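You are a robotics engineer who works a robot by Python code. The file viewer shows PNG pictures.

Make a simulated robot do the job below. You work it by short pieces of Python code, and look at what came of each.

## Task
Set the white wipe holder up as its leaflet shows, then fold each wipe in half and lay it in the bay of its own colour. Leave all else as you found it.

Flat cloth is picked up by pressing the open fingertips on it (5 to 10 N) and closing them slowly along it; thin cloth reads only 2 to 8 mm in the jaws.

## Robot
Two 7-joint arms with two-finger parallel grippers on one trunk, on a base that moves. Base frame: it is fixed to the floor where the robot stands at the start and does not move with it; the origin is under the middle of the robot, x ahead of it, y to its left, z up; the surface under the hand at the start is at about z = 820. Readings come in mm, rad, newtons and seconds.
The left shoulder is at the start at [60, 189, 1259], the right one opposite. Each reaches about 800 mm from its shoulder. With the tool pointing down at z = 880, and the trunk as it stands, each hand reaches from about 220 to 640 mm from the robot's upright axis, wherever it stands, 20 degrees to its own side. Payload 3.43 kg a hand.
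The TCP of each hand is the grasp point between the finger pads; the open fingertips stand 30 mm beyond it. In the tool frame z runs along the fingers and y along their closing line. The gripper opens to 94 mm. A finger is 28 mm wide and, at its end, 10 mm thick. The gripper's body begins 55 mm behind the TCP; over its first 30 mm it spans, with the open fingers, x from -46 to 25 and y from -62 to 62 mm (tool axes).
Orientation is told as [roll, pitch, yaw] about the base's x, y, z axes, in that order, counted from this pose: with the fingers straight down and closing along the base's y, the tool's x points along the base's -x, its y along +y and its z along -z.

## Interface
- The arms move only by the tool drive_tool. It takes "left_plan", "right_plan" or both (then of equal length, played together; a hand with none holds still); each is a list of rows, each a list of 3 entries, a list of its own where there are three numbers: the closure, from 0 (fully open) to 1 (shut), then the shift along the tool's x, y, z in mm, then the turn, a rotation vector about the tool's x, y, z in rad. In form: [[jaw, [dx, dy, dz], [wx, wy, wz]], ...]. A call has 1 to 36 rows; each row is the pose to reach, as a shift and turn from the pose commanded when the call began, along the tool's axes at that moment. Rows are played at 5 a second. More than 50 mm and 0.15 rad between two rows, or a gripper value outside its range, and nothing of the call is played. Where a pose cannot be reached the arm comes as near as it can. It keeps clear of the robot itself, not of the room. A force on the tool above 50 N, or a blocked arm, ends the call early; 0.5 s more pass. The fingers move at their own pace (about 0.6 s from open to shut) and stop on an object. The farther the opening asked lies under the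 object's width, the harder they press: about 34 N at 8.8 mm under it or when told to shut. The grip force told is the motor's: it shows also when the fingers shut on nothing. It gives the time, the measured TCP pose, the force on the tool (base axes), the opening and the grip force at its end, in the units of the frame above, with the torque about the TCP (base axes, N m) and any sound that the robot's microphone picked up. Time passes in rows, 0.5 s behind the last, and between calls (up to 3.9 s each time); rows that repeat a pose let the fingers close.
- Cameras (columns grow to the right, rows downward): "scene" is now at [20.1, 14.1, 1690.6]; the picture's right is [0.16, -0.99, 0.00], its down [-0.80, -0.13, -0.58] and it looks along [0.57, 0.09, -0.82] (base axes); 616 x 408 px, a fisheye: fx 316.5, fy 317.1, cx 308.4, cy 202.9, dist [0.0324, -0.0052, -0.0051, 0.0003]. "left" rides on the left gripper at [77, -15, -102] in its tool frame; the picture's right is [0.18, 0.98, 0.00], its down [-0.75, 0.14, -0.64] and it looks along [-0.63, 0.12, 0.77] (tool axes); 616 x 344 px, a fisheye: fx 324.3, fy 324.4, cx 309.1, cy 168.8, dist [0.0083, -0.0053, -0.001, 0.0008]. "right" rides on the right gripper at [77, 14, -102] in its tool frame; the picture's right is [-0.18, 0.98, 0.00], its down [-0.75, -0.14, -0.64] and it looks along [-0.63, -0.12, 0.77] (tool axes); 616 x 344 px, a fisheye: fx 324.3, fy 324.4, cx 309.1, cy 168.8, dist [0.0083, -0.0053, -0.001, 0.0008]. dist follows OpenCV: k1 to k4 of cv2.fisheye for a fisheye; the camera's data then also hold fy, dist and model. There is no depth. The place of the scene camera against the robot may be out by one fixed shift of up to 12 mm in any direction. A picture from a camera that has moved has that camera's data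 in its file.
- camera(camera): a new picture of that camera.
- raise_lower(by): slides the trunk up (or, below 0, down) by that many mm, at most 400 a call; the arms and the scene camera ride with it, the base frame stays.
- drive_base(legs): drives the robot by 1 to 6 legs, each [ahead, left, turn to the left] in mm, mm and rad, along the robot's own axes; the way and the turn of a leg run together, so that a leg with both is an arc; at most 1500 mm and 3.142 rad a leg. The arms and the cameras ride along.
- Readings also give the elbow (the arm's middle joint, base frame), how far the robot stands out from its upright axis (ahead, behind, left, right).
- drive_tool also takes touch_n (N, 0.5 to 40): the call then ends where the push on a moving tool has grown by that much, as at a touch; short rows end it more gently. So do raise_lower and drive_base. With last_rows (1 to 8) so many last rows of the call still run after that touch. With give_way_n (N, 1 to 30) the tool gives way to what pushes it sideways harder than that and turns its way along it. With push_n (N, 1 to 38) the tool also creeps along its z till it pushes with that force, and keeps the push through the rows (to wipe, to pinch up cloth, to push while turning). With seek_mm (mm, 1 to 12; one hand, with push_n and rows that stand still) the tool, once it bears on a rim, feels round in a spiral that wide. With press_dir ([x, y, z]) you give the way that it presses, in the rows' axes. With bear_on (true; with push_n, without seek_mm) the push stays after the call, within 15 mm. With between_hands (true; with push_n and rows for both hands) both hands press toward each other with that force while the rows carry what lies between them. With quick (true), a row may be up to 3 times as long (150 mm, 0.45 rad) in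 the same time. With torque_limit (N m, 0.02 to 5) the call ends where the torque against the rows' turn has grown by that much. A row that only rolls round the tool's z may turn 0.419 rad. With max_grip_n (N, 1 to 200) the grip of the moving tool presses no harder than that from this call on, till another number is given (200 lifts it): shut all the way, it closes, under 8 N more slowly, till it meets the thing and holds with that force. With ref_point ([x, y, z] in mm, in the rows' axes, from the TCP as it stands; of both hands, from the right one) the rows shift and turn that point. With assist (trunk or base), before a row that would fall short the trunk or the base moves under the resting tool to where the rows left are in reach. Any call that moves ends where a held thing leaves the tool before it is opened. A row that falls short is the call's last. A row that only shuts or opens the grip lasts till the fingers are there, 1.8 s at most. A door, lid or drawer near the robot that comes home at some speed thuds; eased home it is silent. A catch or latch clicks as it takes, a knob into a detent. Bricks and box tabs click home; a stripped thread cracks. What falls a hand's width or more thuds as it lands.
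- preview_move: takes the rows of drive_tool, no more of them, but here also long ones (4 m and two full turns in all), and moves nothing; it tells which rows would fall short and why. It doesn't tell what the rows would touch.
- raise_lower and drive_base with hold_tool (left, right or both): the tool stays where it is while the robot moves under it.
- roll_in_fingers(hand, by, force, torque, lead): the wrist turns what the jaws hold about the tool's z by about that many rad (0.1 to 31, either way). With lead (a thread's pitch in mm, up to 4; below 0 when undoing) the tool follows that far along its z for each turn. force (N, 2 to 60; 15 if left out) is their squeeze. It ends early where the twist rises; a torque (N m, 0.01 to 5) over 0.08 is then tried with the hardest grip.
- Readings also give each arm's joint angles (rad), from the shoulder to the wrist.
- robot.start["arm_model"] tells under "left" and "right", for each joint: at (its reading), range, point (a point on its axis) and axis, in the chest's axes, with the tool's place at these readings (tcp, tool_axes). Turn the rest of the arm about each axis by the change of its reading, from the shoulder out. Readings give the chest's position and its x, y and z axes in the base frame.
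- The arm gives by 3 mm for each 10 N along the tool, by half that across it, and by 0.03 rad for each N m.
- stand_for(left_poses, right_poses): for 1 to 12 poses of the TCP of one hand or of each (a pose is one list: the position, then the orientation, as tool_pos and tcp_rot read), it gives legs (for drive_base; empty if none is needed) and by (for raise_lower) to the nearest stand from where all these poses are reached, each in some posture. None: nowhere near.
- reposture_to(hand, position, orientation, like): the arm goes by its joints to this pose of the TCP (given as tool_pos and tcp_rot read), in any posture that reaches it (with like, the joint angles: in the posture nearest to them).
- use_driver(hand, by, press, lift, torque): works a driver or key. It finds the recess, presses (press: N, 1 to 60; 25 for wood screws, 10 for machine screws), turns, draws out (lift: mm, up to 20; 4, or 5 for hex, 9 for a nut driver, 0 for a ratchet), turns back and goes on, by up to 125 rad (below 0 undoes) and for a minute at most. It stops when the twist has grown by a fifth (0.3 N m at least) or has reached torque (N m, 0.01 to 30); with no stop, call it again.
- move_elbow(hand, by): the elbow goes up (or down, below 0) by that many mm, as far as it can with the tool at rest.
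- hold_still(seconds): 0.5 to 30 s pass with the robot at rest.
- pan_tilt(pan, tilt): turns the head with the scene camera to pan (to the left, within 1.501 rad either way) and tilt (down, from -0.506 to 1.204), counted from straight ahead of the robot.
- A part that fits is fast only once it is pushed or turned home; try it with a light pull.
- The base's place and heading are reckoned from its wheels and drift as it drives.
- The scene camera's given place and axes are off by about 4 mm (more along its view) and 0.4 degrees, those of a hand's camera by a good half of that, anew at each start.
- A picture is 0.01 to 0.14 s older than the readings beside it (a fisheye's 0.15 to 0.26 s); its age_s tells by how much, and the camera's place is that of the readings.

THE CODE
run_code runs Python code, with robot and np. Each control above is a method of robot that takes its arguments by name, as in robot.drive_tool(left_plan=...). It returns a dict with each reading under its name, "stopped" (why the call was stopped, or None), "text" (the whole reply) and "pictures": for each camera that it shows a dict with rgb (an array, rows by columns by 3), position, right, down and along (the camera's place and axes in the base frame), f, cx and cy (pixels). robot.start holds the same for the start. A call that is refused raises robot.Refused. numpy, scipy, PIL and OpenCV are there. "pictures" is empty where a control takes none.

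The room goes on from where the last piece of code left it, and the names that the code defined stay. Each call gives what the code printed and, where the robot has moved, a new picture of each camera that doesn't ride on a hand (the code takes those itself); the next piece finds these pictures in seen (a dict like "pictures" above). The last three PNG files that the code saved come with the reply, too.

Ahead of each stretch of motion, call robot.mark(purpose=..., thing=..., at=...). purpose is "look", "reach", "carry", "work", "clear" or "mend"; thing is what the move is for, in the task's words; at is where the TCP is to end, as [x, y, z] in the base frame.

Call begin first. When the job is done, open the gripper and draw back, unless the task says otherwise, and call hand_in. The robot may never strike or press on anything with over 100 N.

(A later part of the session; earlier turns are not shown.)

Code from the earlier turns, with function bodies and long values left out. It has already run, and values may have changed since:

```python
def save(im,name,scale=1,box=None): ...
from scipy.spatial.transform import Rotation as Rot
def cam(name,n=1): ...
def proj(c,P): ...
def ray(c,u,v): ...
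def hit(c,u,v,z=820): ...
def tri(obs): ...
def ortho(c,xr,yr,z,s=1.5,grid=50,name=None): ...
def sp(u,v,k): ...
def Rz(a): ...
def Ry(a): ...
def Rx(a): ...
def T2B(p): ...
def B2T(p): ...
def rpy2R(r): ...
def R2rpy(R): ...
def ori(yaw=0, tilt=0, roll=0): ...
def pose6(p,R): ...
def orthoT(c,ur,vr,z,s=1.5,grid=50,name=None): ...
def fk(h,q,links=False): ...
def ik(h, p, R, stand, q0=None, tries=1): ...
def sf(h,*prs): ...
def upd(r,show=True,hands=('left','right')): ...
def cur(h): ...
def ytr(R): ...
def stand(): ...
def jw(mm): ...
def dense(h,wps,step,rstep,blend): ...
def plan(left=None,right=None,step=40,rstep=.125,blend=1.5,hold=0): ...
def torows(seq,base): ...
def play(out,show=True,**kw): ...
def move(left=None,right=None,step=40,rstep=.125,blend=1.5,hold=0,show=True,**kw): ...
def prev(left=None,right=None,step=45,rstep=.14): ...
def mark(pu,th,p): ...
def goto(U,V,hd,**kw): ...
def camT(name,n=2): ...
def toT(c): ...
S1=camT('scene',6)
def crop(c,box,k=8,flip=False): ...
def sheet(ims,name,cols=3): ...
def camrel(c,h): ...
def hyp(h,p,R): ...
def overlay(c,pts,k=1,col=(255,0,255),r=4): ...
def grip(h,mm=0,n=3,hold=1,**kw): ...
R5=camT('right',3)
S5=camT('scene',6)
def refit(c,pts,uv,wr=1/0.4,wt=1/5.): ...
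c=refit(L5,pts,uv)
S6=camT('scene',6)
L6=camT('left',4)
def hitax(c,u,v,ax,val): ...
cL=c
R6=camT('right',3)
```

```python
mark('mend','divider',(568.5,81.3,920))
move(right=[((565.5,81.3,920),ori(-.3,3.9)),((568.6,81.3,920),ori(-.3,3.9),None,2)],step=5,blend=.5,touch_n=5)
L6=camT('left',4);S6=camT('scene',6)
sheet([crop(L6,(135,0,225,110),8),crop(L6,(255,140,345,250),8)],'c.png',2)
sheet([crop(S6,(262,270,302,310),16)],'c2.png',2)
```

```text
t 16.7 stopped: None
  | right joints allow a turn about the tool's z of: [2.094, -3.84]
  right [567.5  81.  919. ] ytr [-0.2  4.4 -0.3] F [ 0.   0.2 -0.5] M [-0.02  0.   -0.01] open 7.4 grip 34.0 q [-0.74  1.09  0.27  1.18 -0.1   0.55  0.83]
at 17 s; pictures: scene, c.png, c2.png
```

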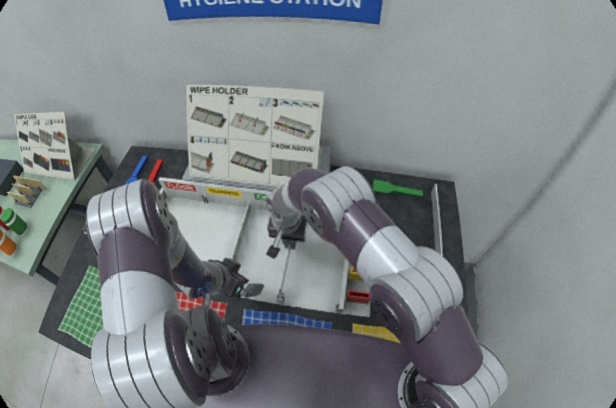

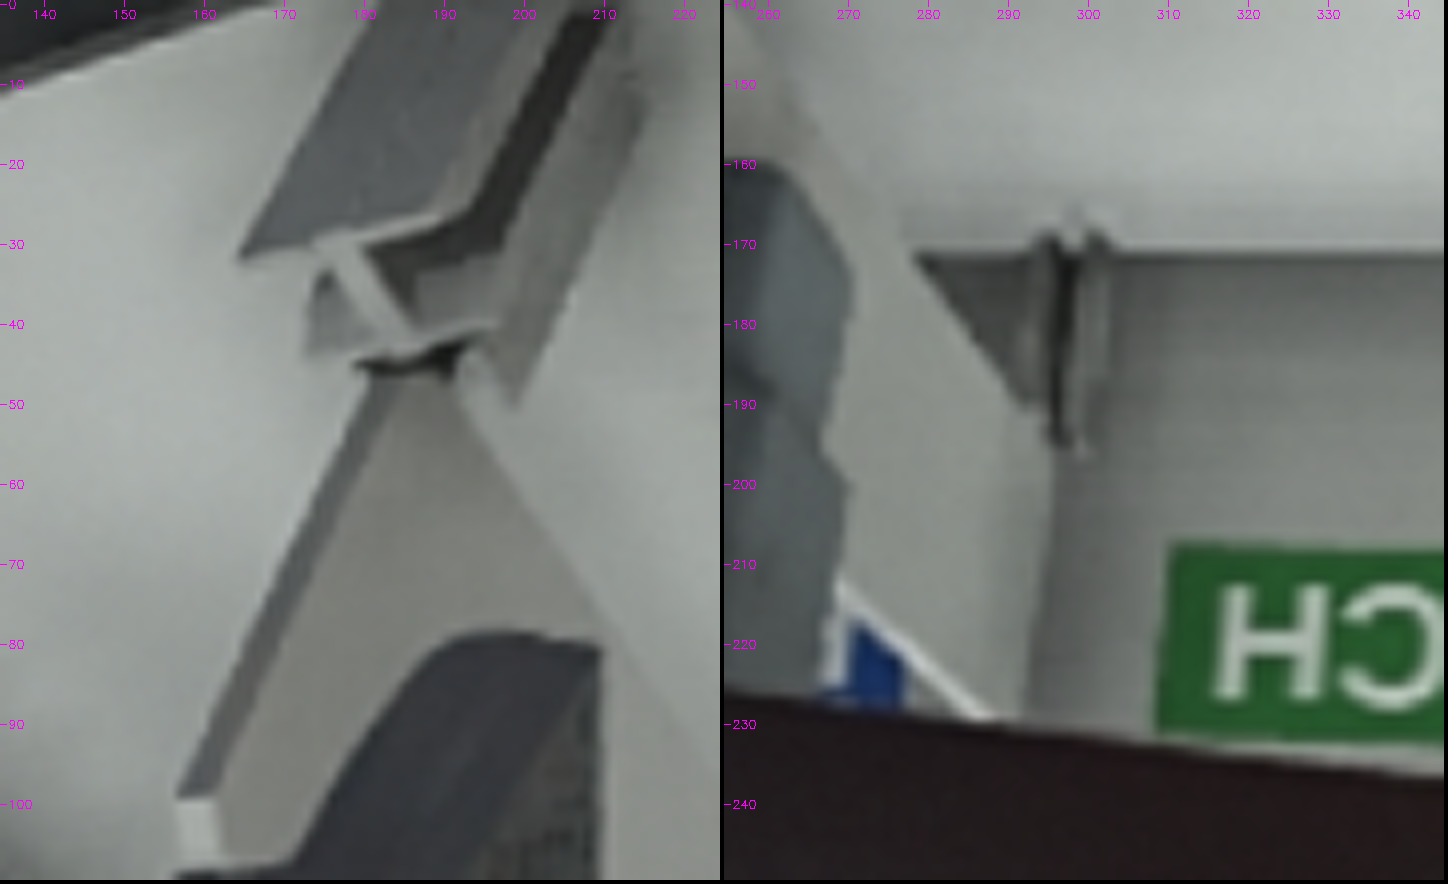

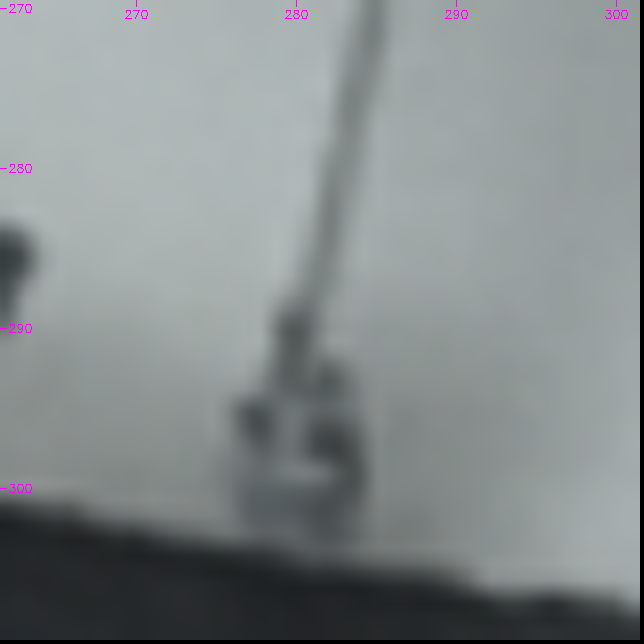

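```python
mark('work','divider',(572,81,920))
p,R=cur('right')
move(right=[(p+[7,0,.5],R)],step=1.2,blend=.1,touch_n=2.5)
L6=camT('left',4);S6=camT('scene',6)
sheet([crop(L6,(135,0,225,110),8),crop(L6,(255,140,345,250),8)],'c.png',2)
```

```text
t 18.0 stopped: stopped in row 4 (right hand): the force on the tool changed by as much as was asked; the commanded pose now lies on the row's line, as far along as the tool got
  | right joints allow a turn about the tool's z of: [2.094, -3.84] | stopped in row 4 (right hand): the force on the tool changed by as much as was asked; the commanded pose now lies on the row's line, as far along as the tool got
  right [569.2  81.  919. ] ytr [-0.2  4.3 -0.3] F [-0.6  0.3 -0.7] M [-0.03  0.06  0.  ] open 7.4 grip 33.6 q [-0.73  1.1   0.26  1.17 -0.1   0.56  0.82]
at 18 s; pictures: scene, c.png
```

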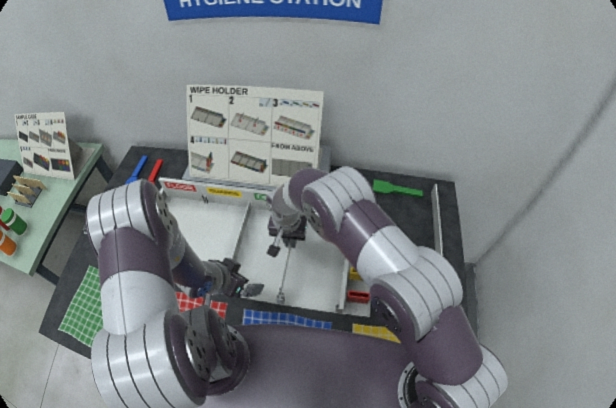

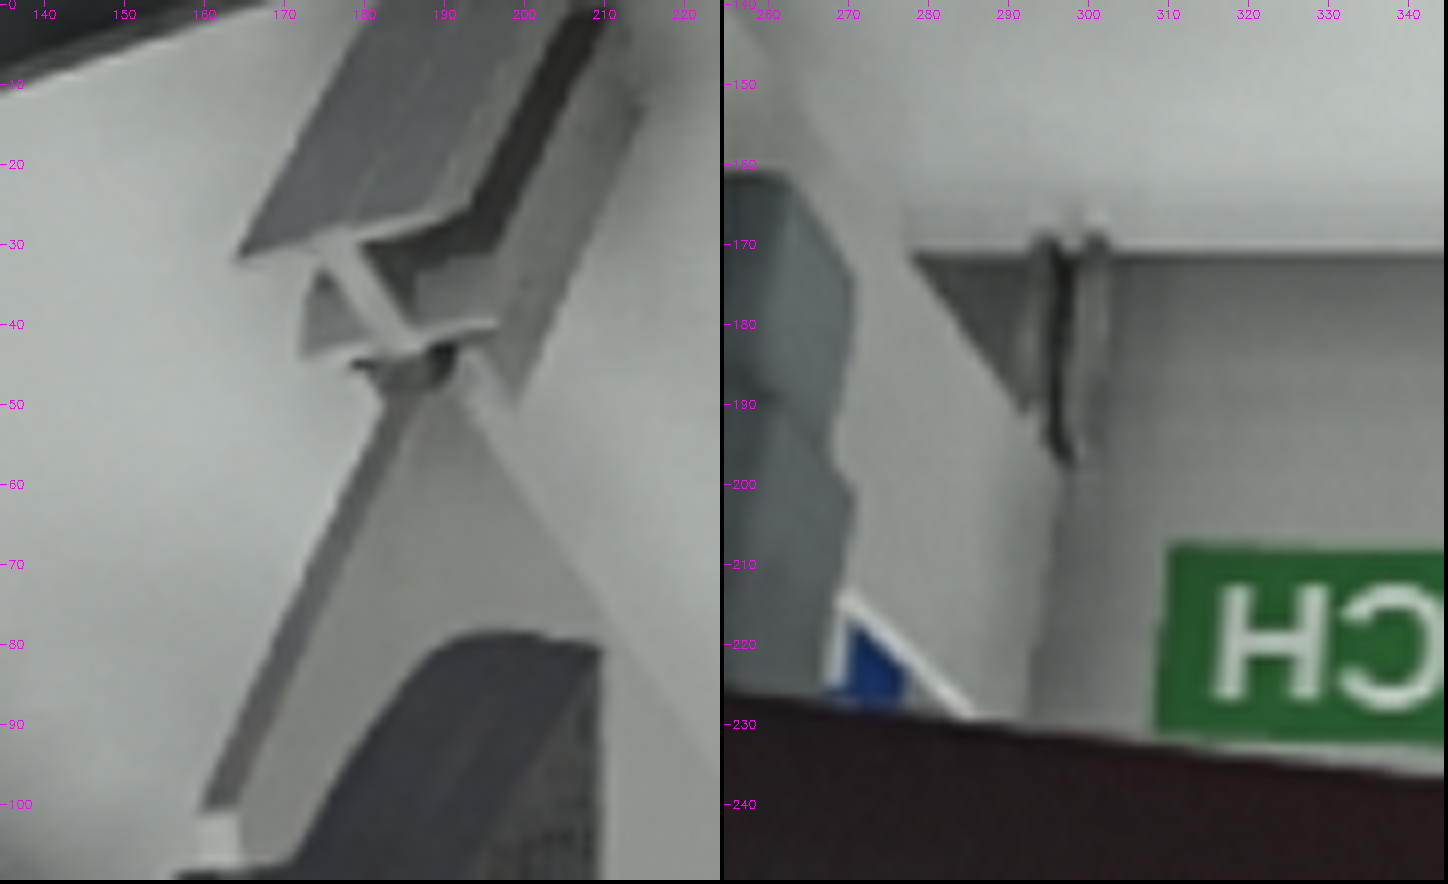

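```python
mark('work','divider',(569,81,877))
p,R=cur('right')
move(right=[(p+[-.2,0,-14],R)],step=4,blend=.3,touch_n=6)
L6=camT('left',4)
sheet([crop(L6,(135,0,225,110),8),crop(L6,(255,140,345,250),8)],'c.png',2)
```

```text
t 19.1 stopped: None
  | right joints allow a turn about the tool's z of: [2.094, -3.84]
  right [569.1  81.1 905.4] ytr [-0.2  4.4 -0.3] F [ 0.2  0.6 -0.5] M [-0.01  0.03  0.05] open 7.4 grip 34.3 q [-0.73  1.14  0.26  1.14 -0.11  0.54  0.83]
at 19 s; pictures: scene, c.png
```

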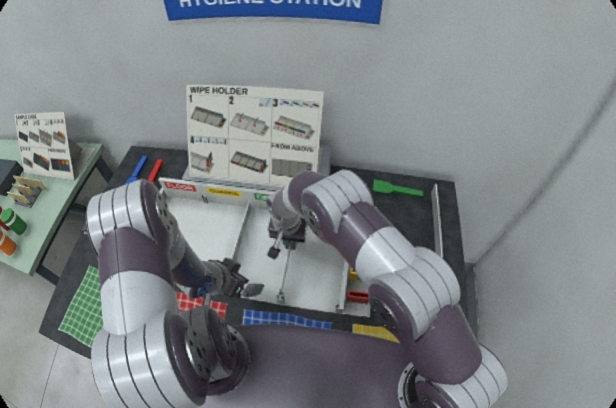

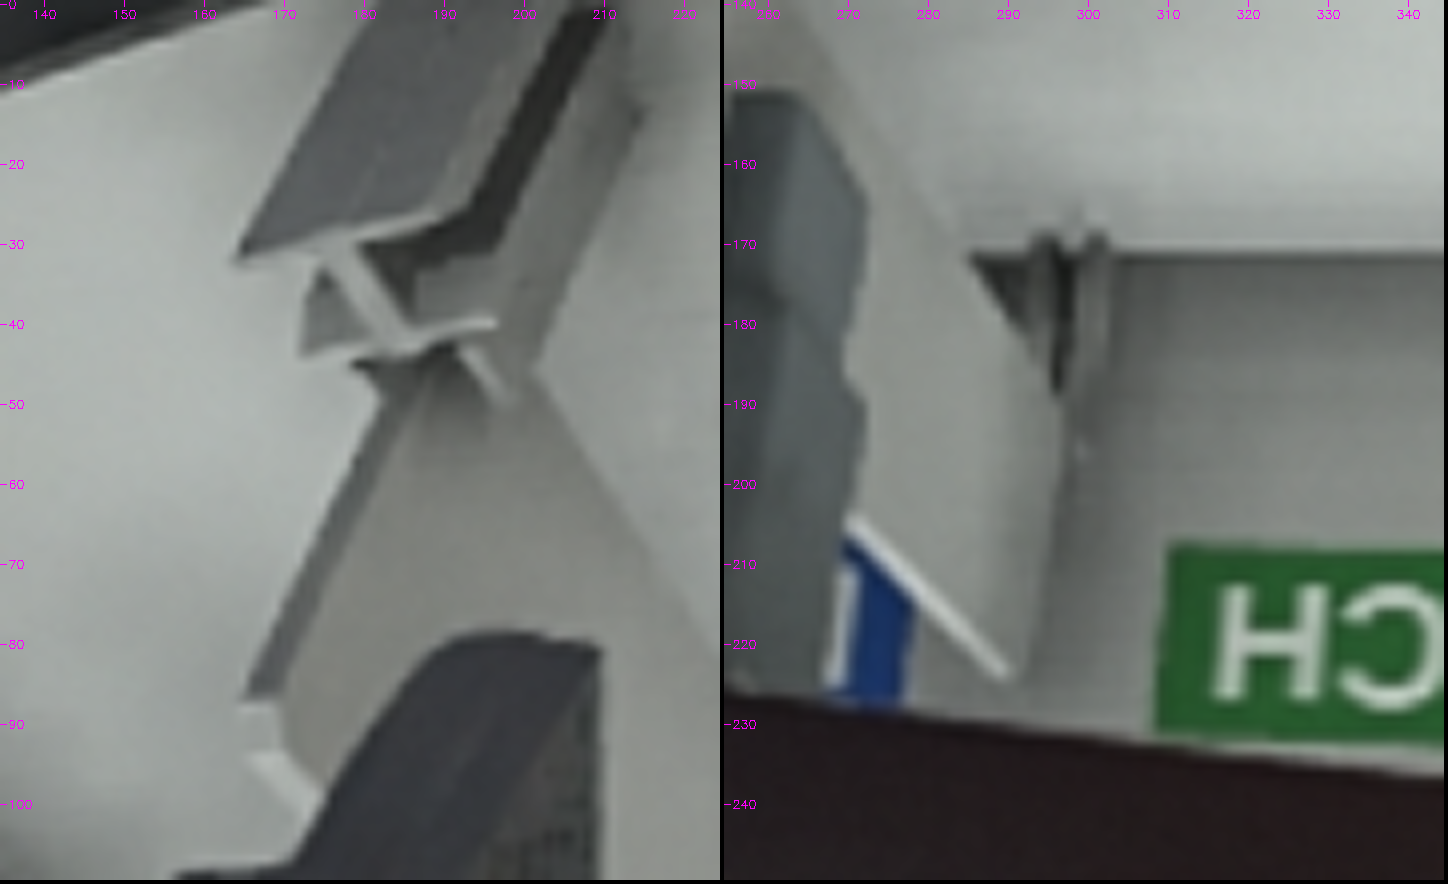

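```python
p,R=cur('right')
move(right=[(p+[0,0,-38],R)],step=5,blend=.3,touch_n=20)
L6=camT('left',4)
sheet([crop(L6,(135,0,225,110),8),crop(L6,(255,140,345,250),8)],'c.png',2)
```

```text
t 21.5 stopped: stopped in row 8 (right hand): the force on the tool changed by as much as was asked; the commanded pose now lies on the row's line, as far along as the tool got
  | right joints allow a turn about the tool's z of: [2.094, -3.84] | stopped in row 8 (right hand): the force on the tool changed by as much as was asked; the commanded pose now lies on the row's line, as far along as the tool got
  right [569.5  82.2 878.2] ytr [-0.2  4.5 -0. ] F [-1.2  0.7  2.7] M [ 0.02 -0.1   0.01] open 7.4 grip 33.9 q [-0.73  1.22  0.26  1.08 -0.1   0.53  0.83]
at 21 s; pictures: scene, c.png
```

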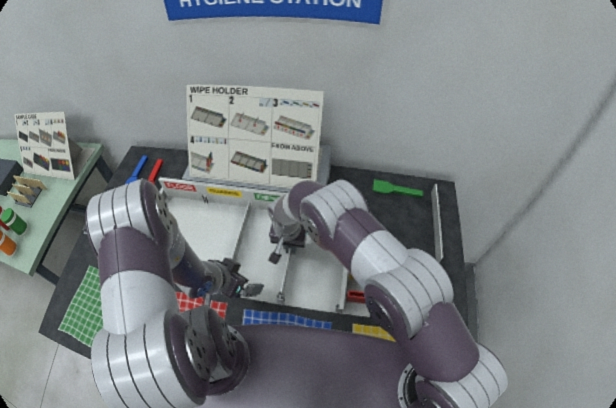

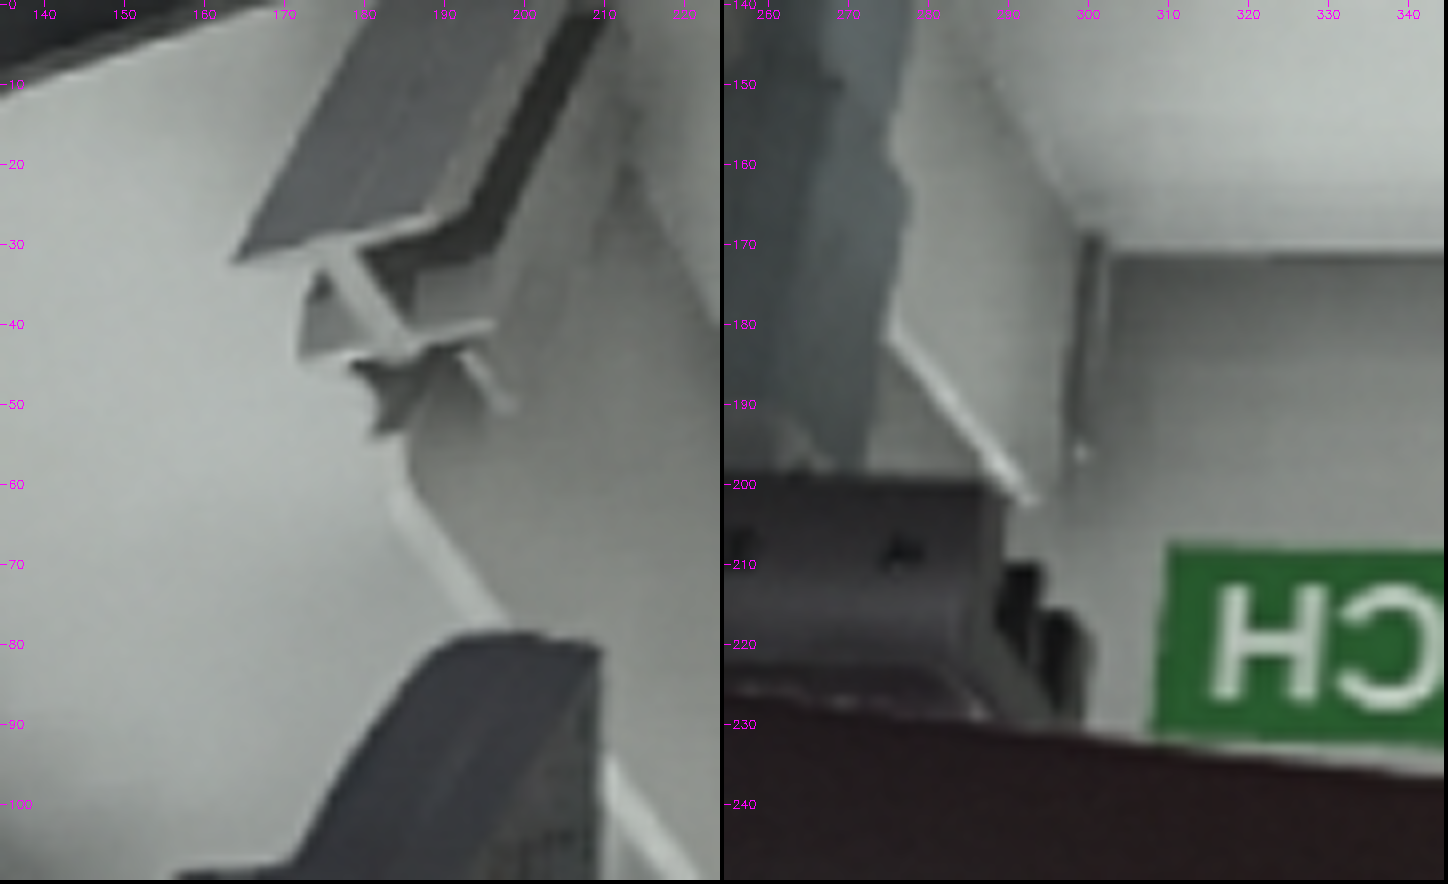

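```python
print('bottom edge',hitax(cL,213.5,22,1,84.7),hitax(cL,224,39.5,1,84.7),hitax(cL,288,154,1,84),hitax(cL,297.5,167,1,84))
print('rib foot',hitax(cL,215,12.5,1,89.5),hitax(cL,301,168.7,1,87),'top',hitax(cL,184,62,1,82.7),hitax(cL,293,202,1,82))
Lx=camT('left',8)
a=Lx['rgb'][0:215,150:340].astype(float);a=np.clip((a-90)*2.2,0,255).astype(np.uint8);save(a,'l.png',5)
```

```text
bottom edge [438.04635185  84.7        827.95187605] [458.24059094  84.7        827.75884662] [651.55842506  84.         834.93024245] [697.25870039  84.         832.07057657]
rib foot [430.14852484  89.5        826.8068192 ] [704.97570986  87.         831.20106972] top [427.57210347  82.7        879.60491672] [701.72091335  82.         882.24449419]
at 21 s; pictures: l.png
```

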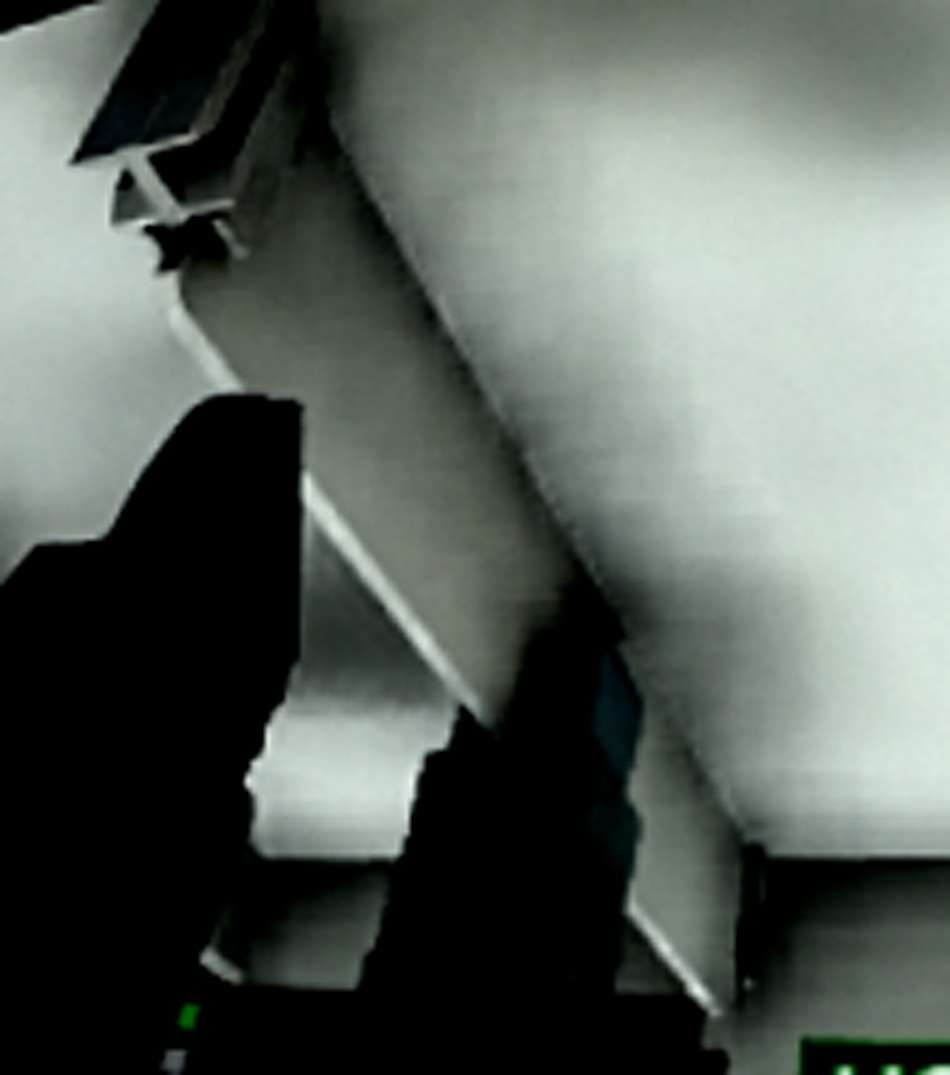

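```python
p,R=cur('right')
move(right=[(p+[0,0,3],R)],step=1,blend=.1,touch_n=4,hold=2)
```

```text
t 22.8 stopped: stopped in row 4 (right hand): the force on the tool changed by as much as was asked; the commanded pose now lies on the row's line, as far along as the tool got
  | right joints allow a turn about the tool's z of: [2.094, -3.84] | stopped in row 4 (right hand): the force on the tool changed by as much as was asked; the commanded pose now lies on the row's line, as far along as the tool got
  right [569.1  82.  878.5] ytr [-0.3  4.5 -0.5] F [-0.3  1.7 -0.1] M [ 0.01 -0.02  0.05] open 7.4 grip 34.3 q [-0.74  1.22  0.26  1.08 -0.12  0.53  0.84]
at 23 s; pictures: scene
```

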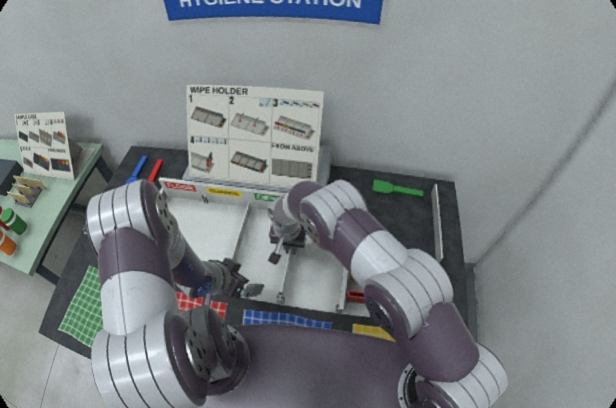

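```python
p,R=cur('right')
move(right=[(p+[0,0,2.5],R)],step=1.5,blend=.1,hold=2)
```

```text
t 23.6 stopped: None
  | right joints allow a turn about the tool's z of: [2.094, -3.84]
  right [569.3  81.7 880.3] ytr [-0.2  4.3 -0.4] F [-0.   4.2 -1.9] M [0.02 0.1  0.04] open 7.4 grip 33.8 q [-0.74  1.21  0.26  1.08 -0.11  0.53  0.83]
at 24 s; pictures: scene
```

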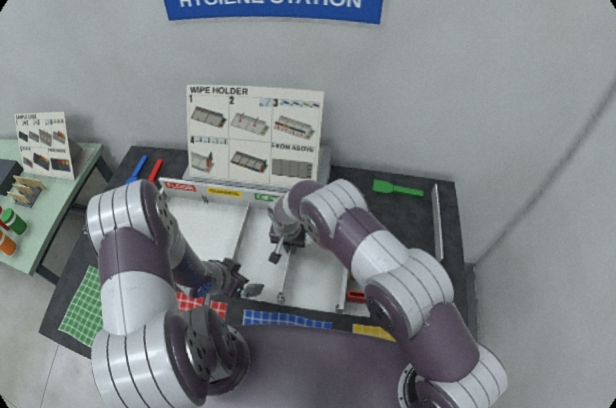

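```python
p,R=cur('right')
play({'right':[(p+[0,1,-1.5],R,1.)]+[(p+[0,1,-2.5],R,1.)]*6},push_n=26)
L7=camT('left',4)
sheet([crop(L7,(135,0,225,110),8),crop(L7,(255,140,345,250),8)],'c.png',2)
```

```text
t 25.2 stopped: None
  | right joints allow a turn about the tool's z of: [2.094, -3.84]
  right [569.8  84.1 878. ] ytr [-0.2  4.7 -0.2] F [-3.6 -0.1 24.4] M [-0.    0.1   0.08] open 7.4 grip 34.2 q [-0.74  1.23  0.26  1.06 -0.11  0.54  0.83]
at 25 s; pictures: scene, c.png
```

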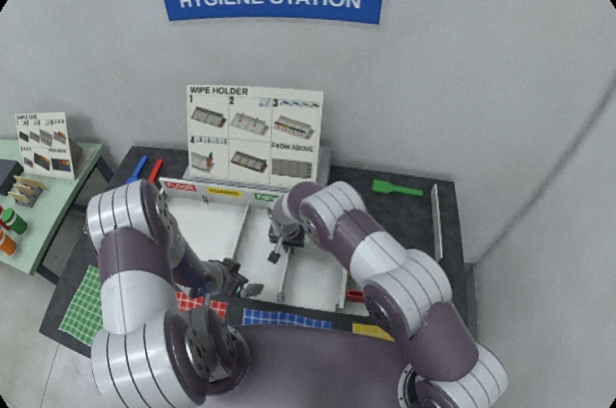

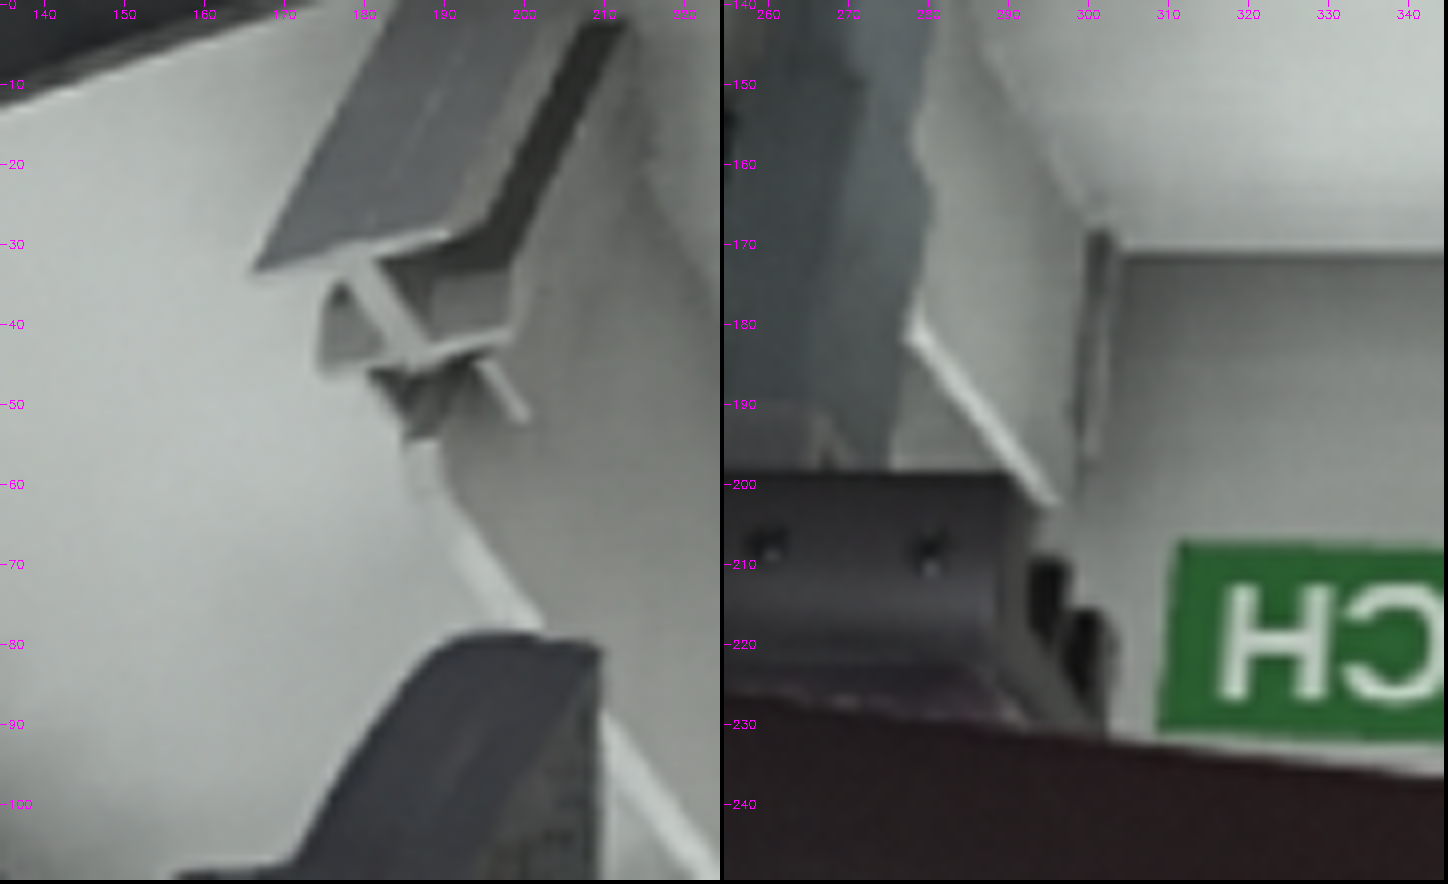

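```python
mark('clear','divider',(569,82,950))
p,R=cur('right')
play({'right':[(p+[0,-1,7],R,1.),(p+[0,-1,7],R,jw(18)),(p+[0,-1,9],R,jw(28))]})
mark('reach','divider',(730,-376,945))
move(right=[((569,82,950),None,30),((600,-150,975),ori(0,8),30),((728,-376,945),ori(0,12),30)])
R7=camT('right',3);save(R7,'r.png',2)
```

```text
t 26.4 stopped: None
  | right joints allow a turn about the tool's z of: [2.094, -3.84]
  right [570.5  81.2 875.3] ytr [-0.2  4.5 -0.4] F [0.1 0.2 0. ] M [-0.03  0.01 -0.01] open 27.4 grip 0.0 q [-0.73  1.23  0.26  1.07 -0.12  0.53  0.84]
t 30.2 stopped: None
  | right joints allow a turn about the tool's z of: [3.316, -2.618]
  right [ 725.1 -377.9  944.9] ytr [-0.4 11.9 -0.1] F [0.2 0.3 0.2] M [-0.01  0.03 -0.02] open 30.3 grip 0.0 q [ 0.26  1.11  0.23  1.09  0.1   0.51 -0.34]
at 30 s; pictures: scene, r.png
```

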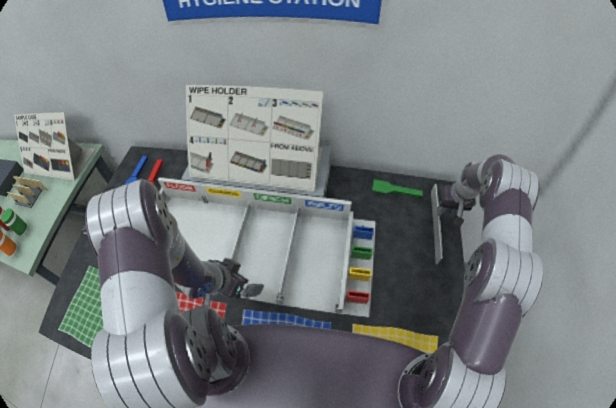

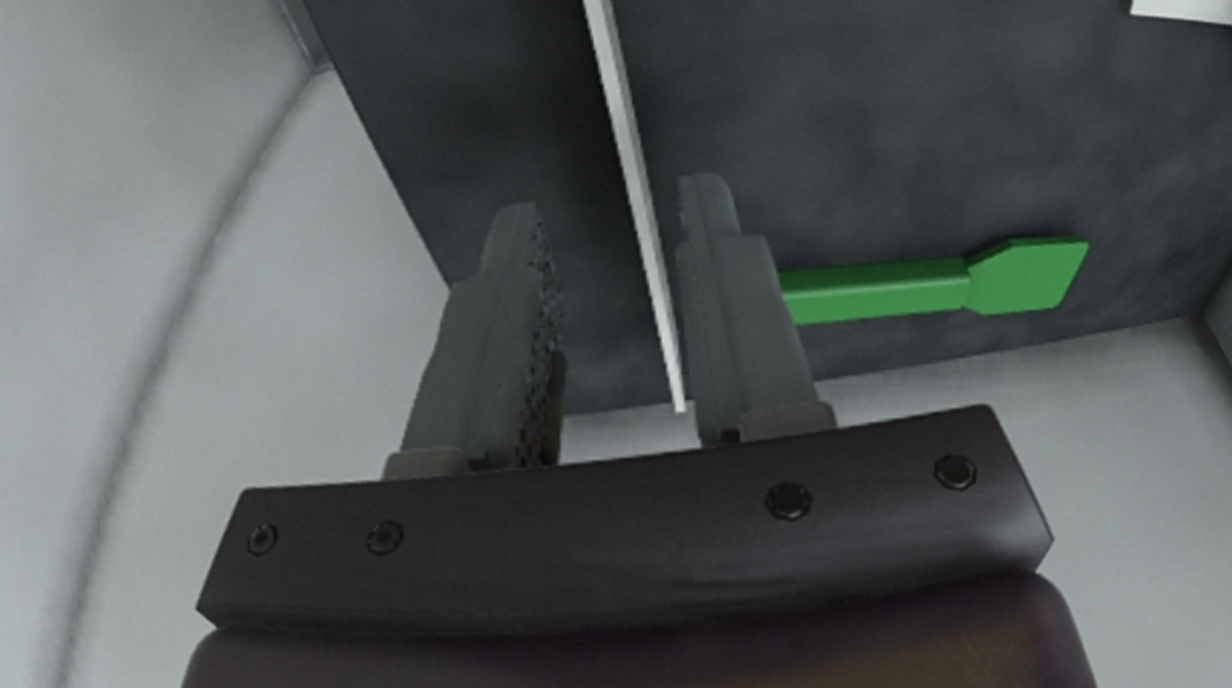

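```python
for z in (868,872): print(z,hit(R7,*sp(593,2,2),z),hit(R7,*sp(681,411,2),z))
print(tri([(R7,*sp(681,411,2)),(S1,435,184.5)]))
ortho(R7,(780,960),(-380,-120),822,4,10,name='o.png')
save(R7,'r.png',6,(380,105,560,175))
prev(right=[((742,-376.5,861),ori(0,12),24)])
```

```text
868 [ 692.14734323 -374.64906179  868.        ] [ 890.84162071 -376.09439305  868.        ]
872 [ 690.57176171 -374.33064113  872.        ] [ 884.34176961 -375.74015253  872.        ]
(array([ 866.36142696, -373.41215934,  881.61970527]), [array([ 1.4, -1.6]), array([ 0.4, -0.3])])
every row is in reach
at 30 s; pictures: scene, o.png, r.png
```

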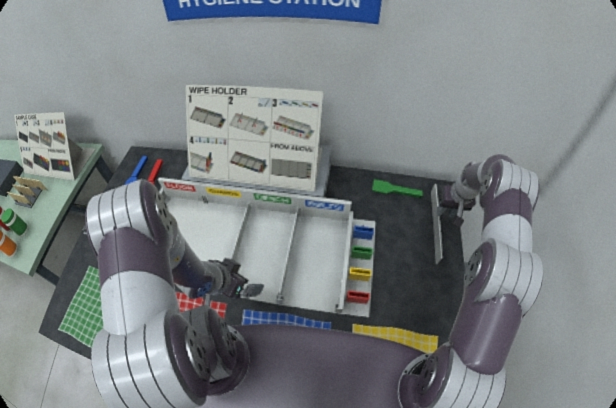

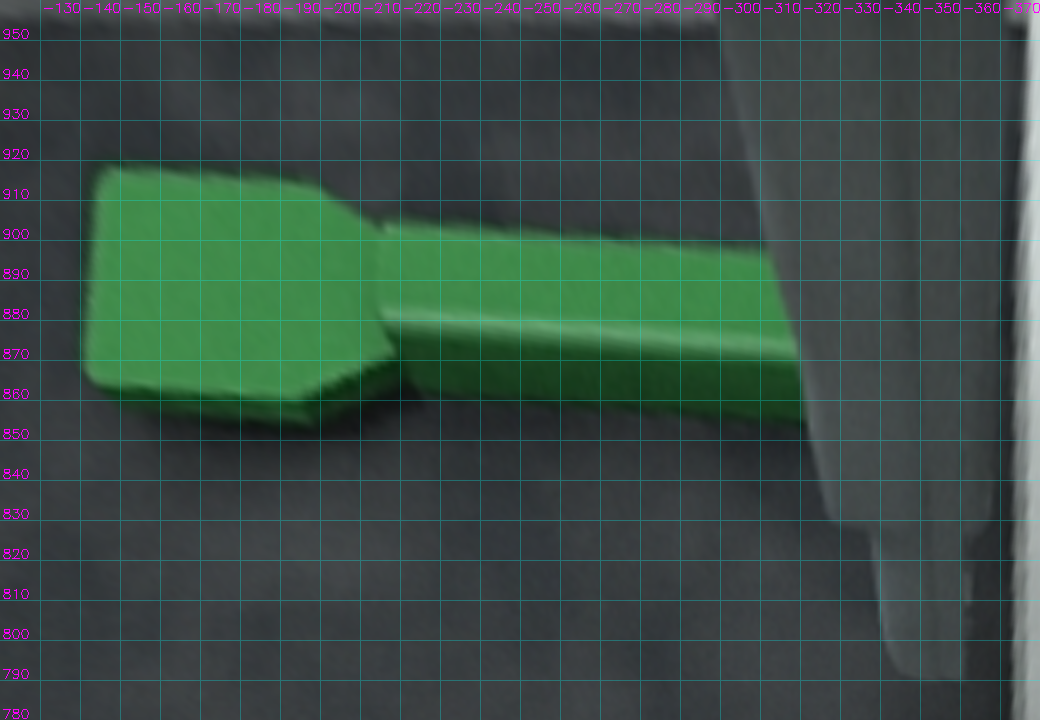

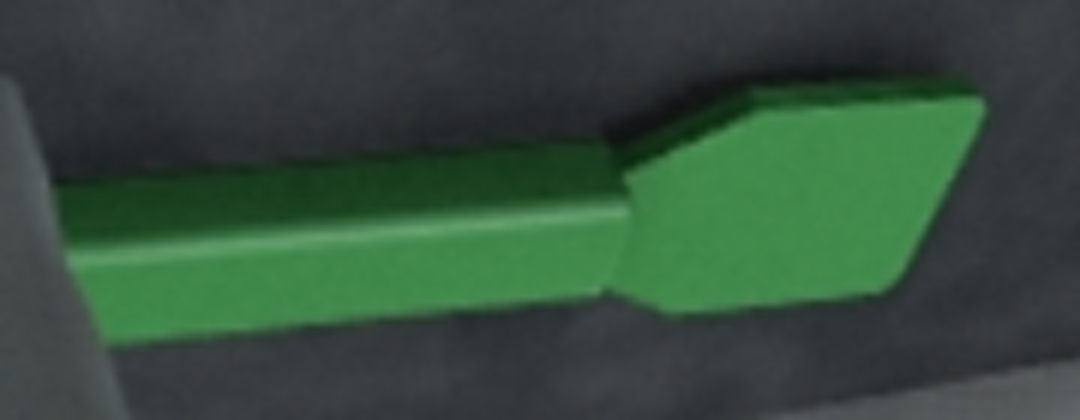

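```python
mark('reach','divider',(743,-375.7,862))
move(right=[((741,-375.7,900),ori(-.3,12),28),((743,-375.7,862),ori(-.3,12),22)],step=25)
grip('right',0,n=2,hold=1)
G2=cur('right');R8=camT('right',2);save(R8,'r.png',2)
```

```text
t 32.3 stopped: None
  | right joints allow a turn about the tool's z of: [3.316, -2.618]
  right [ 743.5 -374.9  862.2] ytr [-0.1 12.   0.2] F [0.3 0.3 0.3] M [-0.01  0.03 -0.02] open 23.7 grip 0.1 q [ 0.25  1.44  0.15  0.8   0.1   0.55 -0.33]
t 33.5 stopped: None
  | right joints allow a turn about the tool's z of: [3.316, -2.618]
  right [ 743.4 -374.7  862. ] ytr [-0.1 11.9  0.1] F [ 0.4 -0.1  0.4] M [-0.04 -0.04 -0.05] open 7.4 grip 33.6 q [ 0.25  1.44  0.15  0.8   0.1   0.55 -0.33]
at 34 s; pictures: scene, r.png
```

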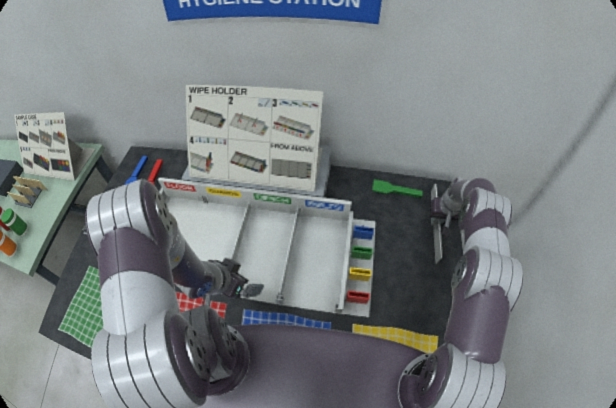

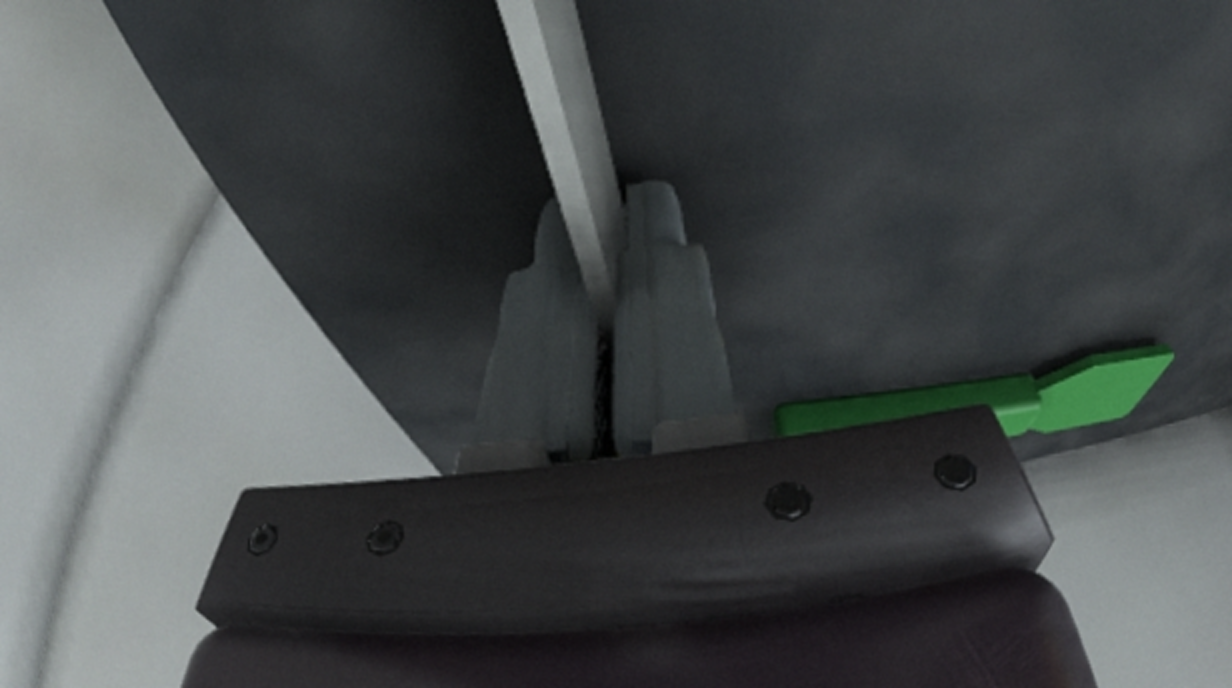

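```python
mark('carry','divider',(556,414,945))
move(right=[((735,-375,925),ori(0,12),None,30),((600,-330,965),ori(0,12)),((552,-150,965),ori(0,12)),((552,82,950),ori(0,12))])
s=stand();goto(s[0],s[1]+332,0.0)
L8=camT('left',4);R9=camT('right',3);S8=camT('scene',6)
save(L8,'l.png',3);save(R9,'r.png',2)
```

```text
t 38.0 stopped: None
  | right joints allow a turn about the tool's z of: [4.887, -1.047]
  right [552.7  83.4 949.9] ytr [ 0.2 12.   0. ] F [ 0.2  0.2 -0.4] M [-0.    0.03 -0.01] open 7.4 grip 34.2 q [-0.8   1.22 -0.26  1.7   2.72 -0.37 -1.96]
t 40.1 stopped: None
  left [413.8 518.7 956.4] ytr [-21.9  25.7  -0.8] F [-0.   0.4  0. ] M [-0.03  0.01  0.02] open 94.0 grip 0.0 q [ 0.54 -0.31  1.64  1.77  2.11  0.42 -3.03]
  right [555.1 417.4 949.5] ytr [ 0.1 12.  -0.1] F [ 0.6  0.5 -0.4] M [-0.03  0.09 -0.02] open 7.4 grip 33.7 q [-0.79  1.21 -0.26  1.7   2.71 -0.36 -1.96]
stand [ 1.3400e+02  2.7770e+02 -1.0000e-01  1.2554e+03]
at 40 s; pictures: scene, l.png, r.png
```

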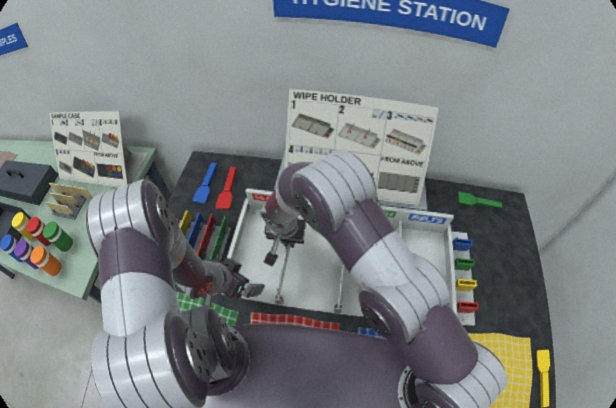

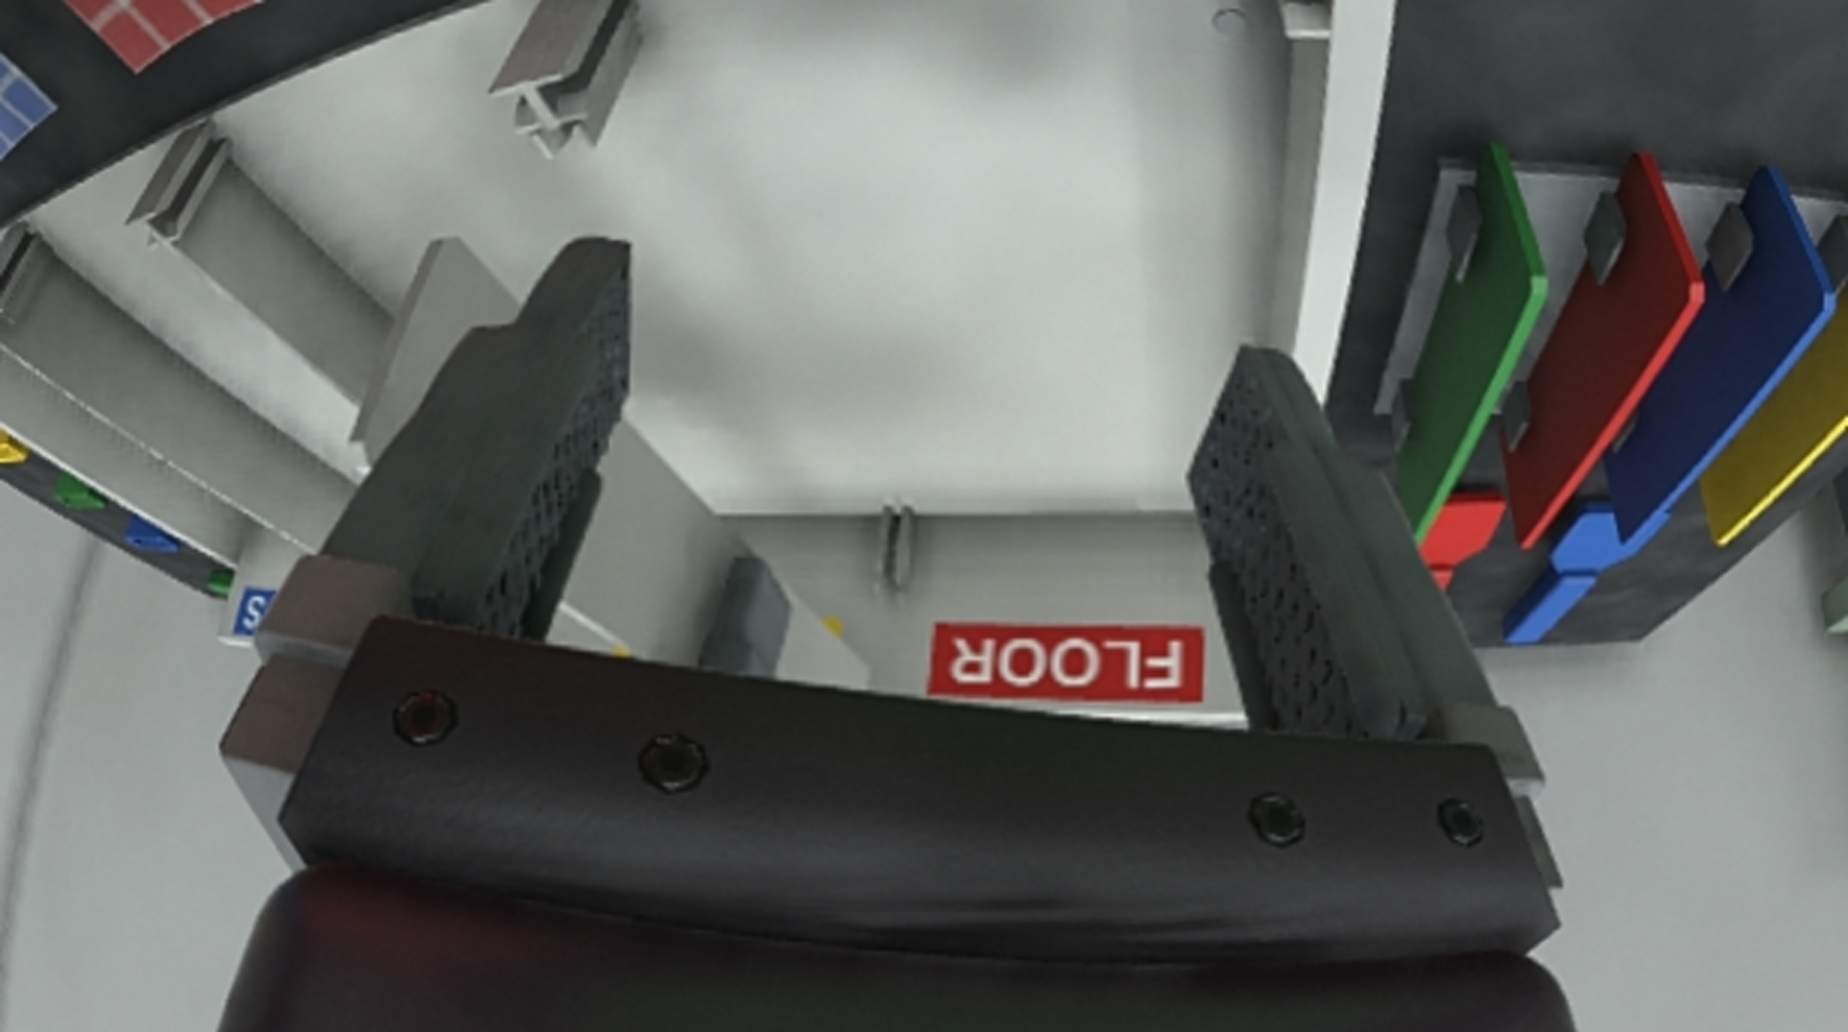

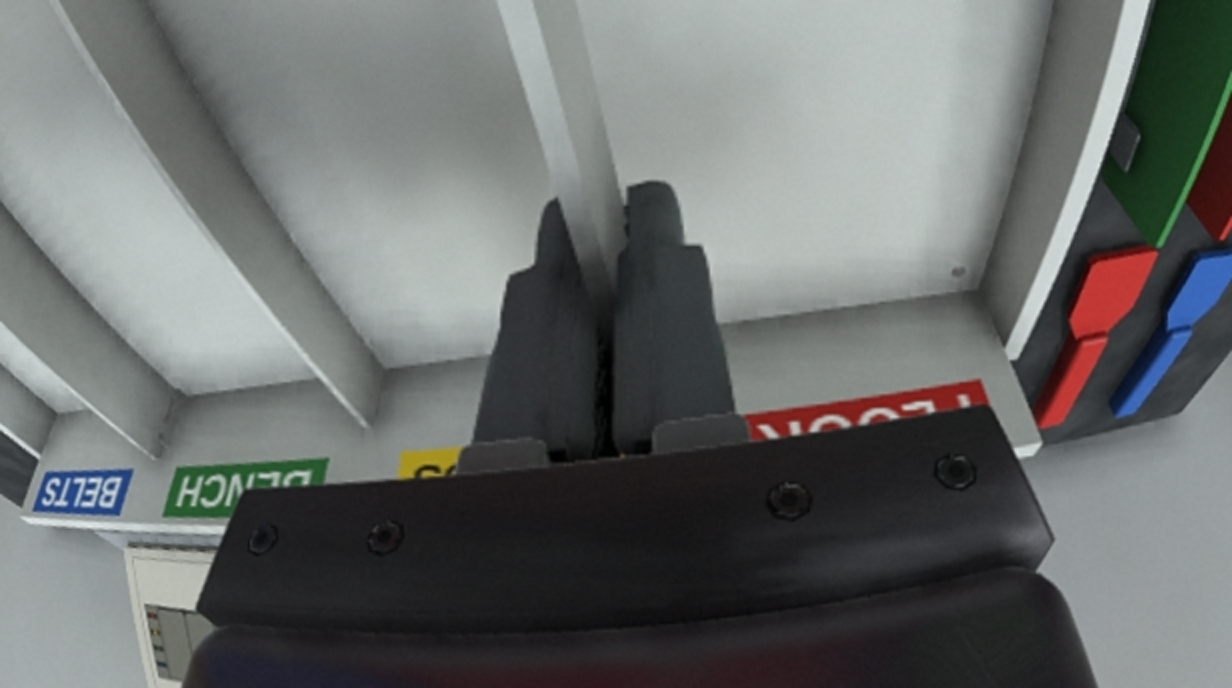

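```python
def corr(c,x=np.array([0.65,-1.87,-0.29,-0.49,-0.99,-0.59])):
    c2=dict(c);Rr=Rot.from_rotvec(np.radians(x[3:])).as_matrix();c2['position']=c['position']+x[:3]
    for k in('right','down','along'):c2[k]=Rr@c[k]
    return c2
mark('carry','divider',(568,416.5,914))
move(right=[((568,416.5,914),ori(-.2,12))],step=14,blend=1)
L8=camT('left',4);S8=camT('scene',6);c8=corr(L8)
sheet([crop(L8,(135,0,225,110),8),crop(L8,(255,140,345,250),8)],'c.png',2)
sheet([crop(S8,(262,270,302,310),16)],'c2.png',2)
```

```text
t 42.1 stopped: None
  | right joints allow a turn about the tool's z of: [4.887, -1.047]
  right [567.8 414.5 914.2] ytr [-0. 12.  0.] F [ 0.3  0.4 -0.2] M [-0.03  0.05 -0.01] open 7.4 grip 34.3 q [-0.78  1.32 -0.24  1.59  2.71 -0.35 -1.96]
at 42 s; pictures: scene, c.png, c2.png
```

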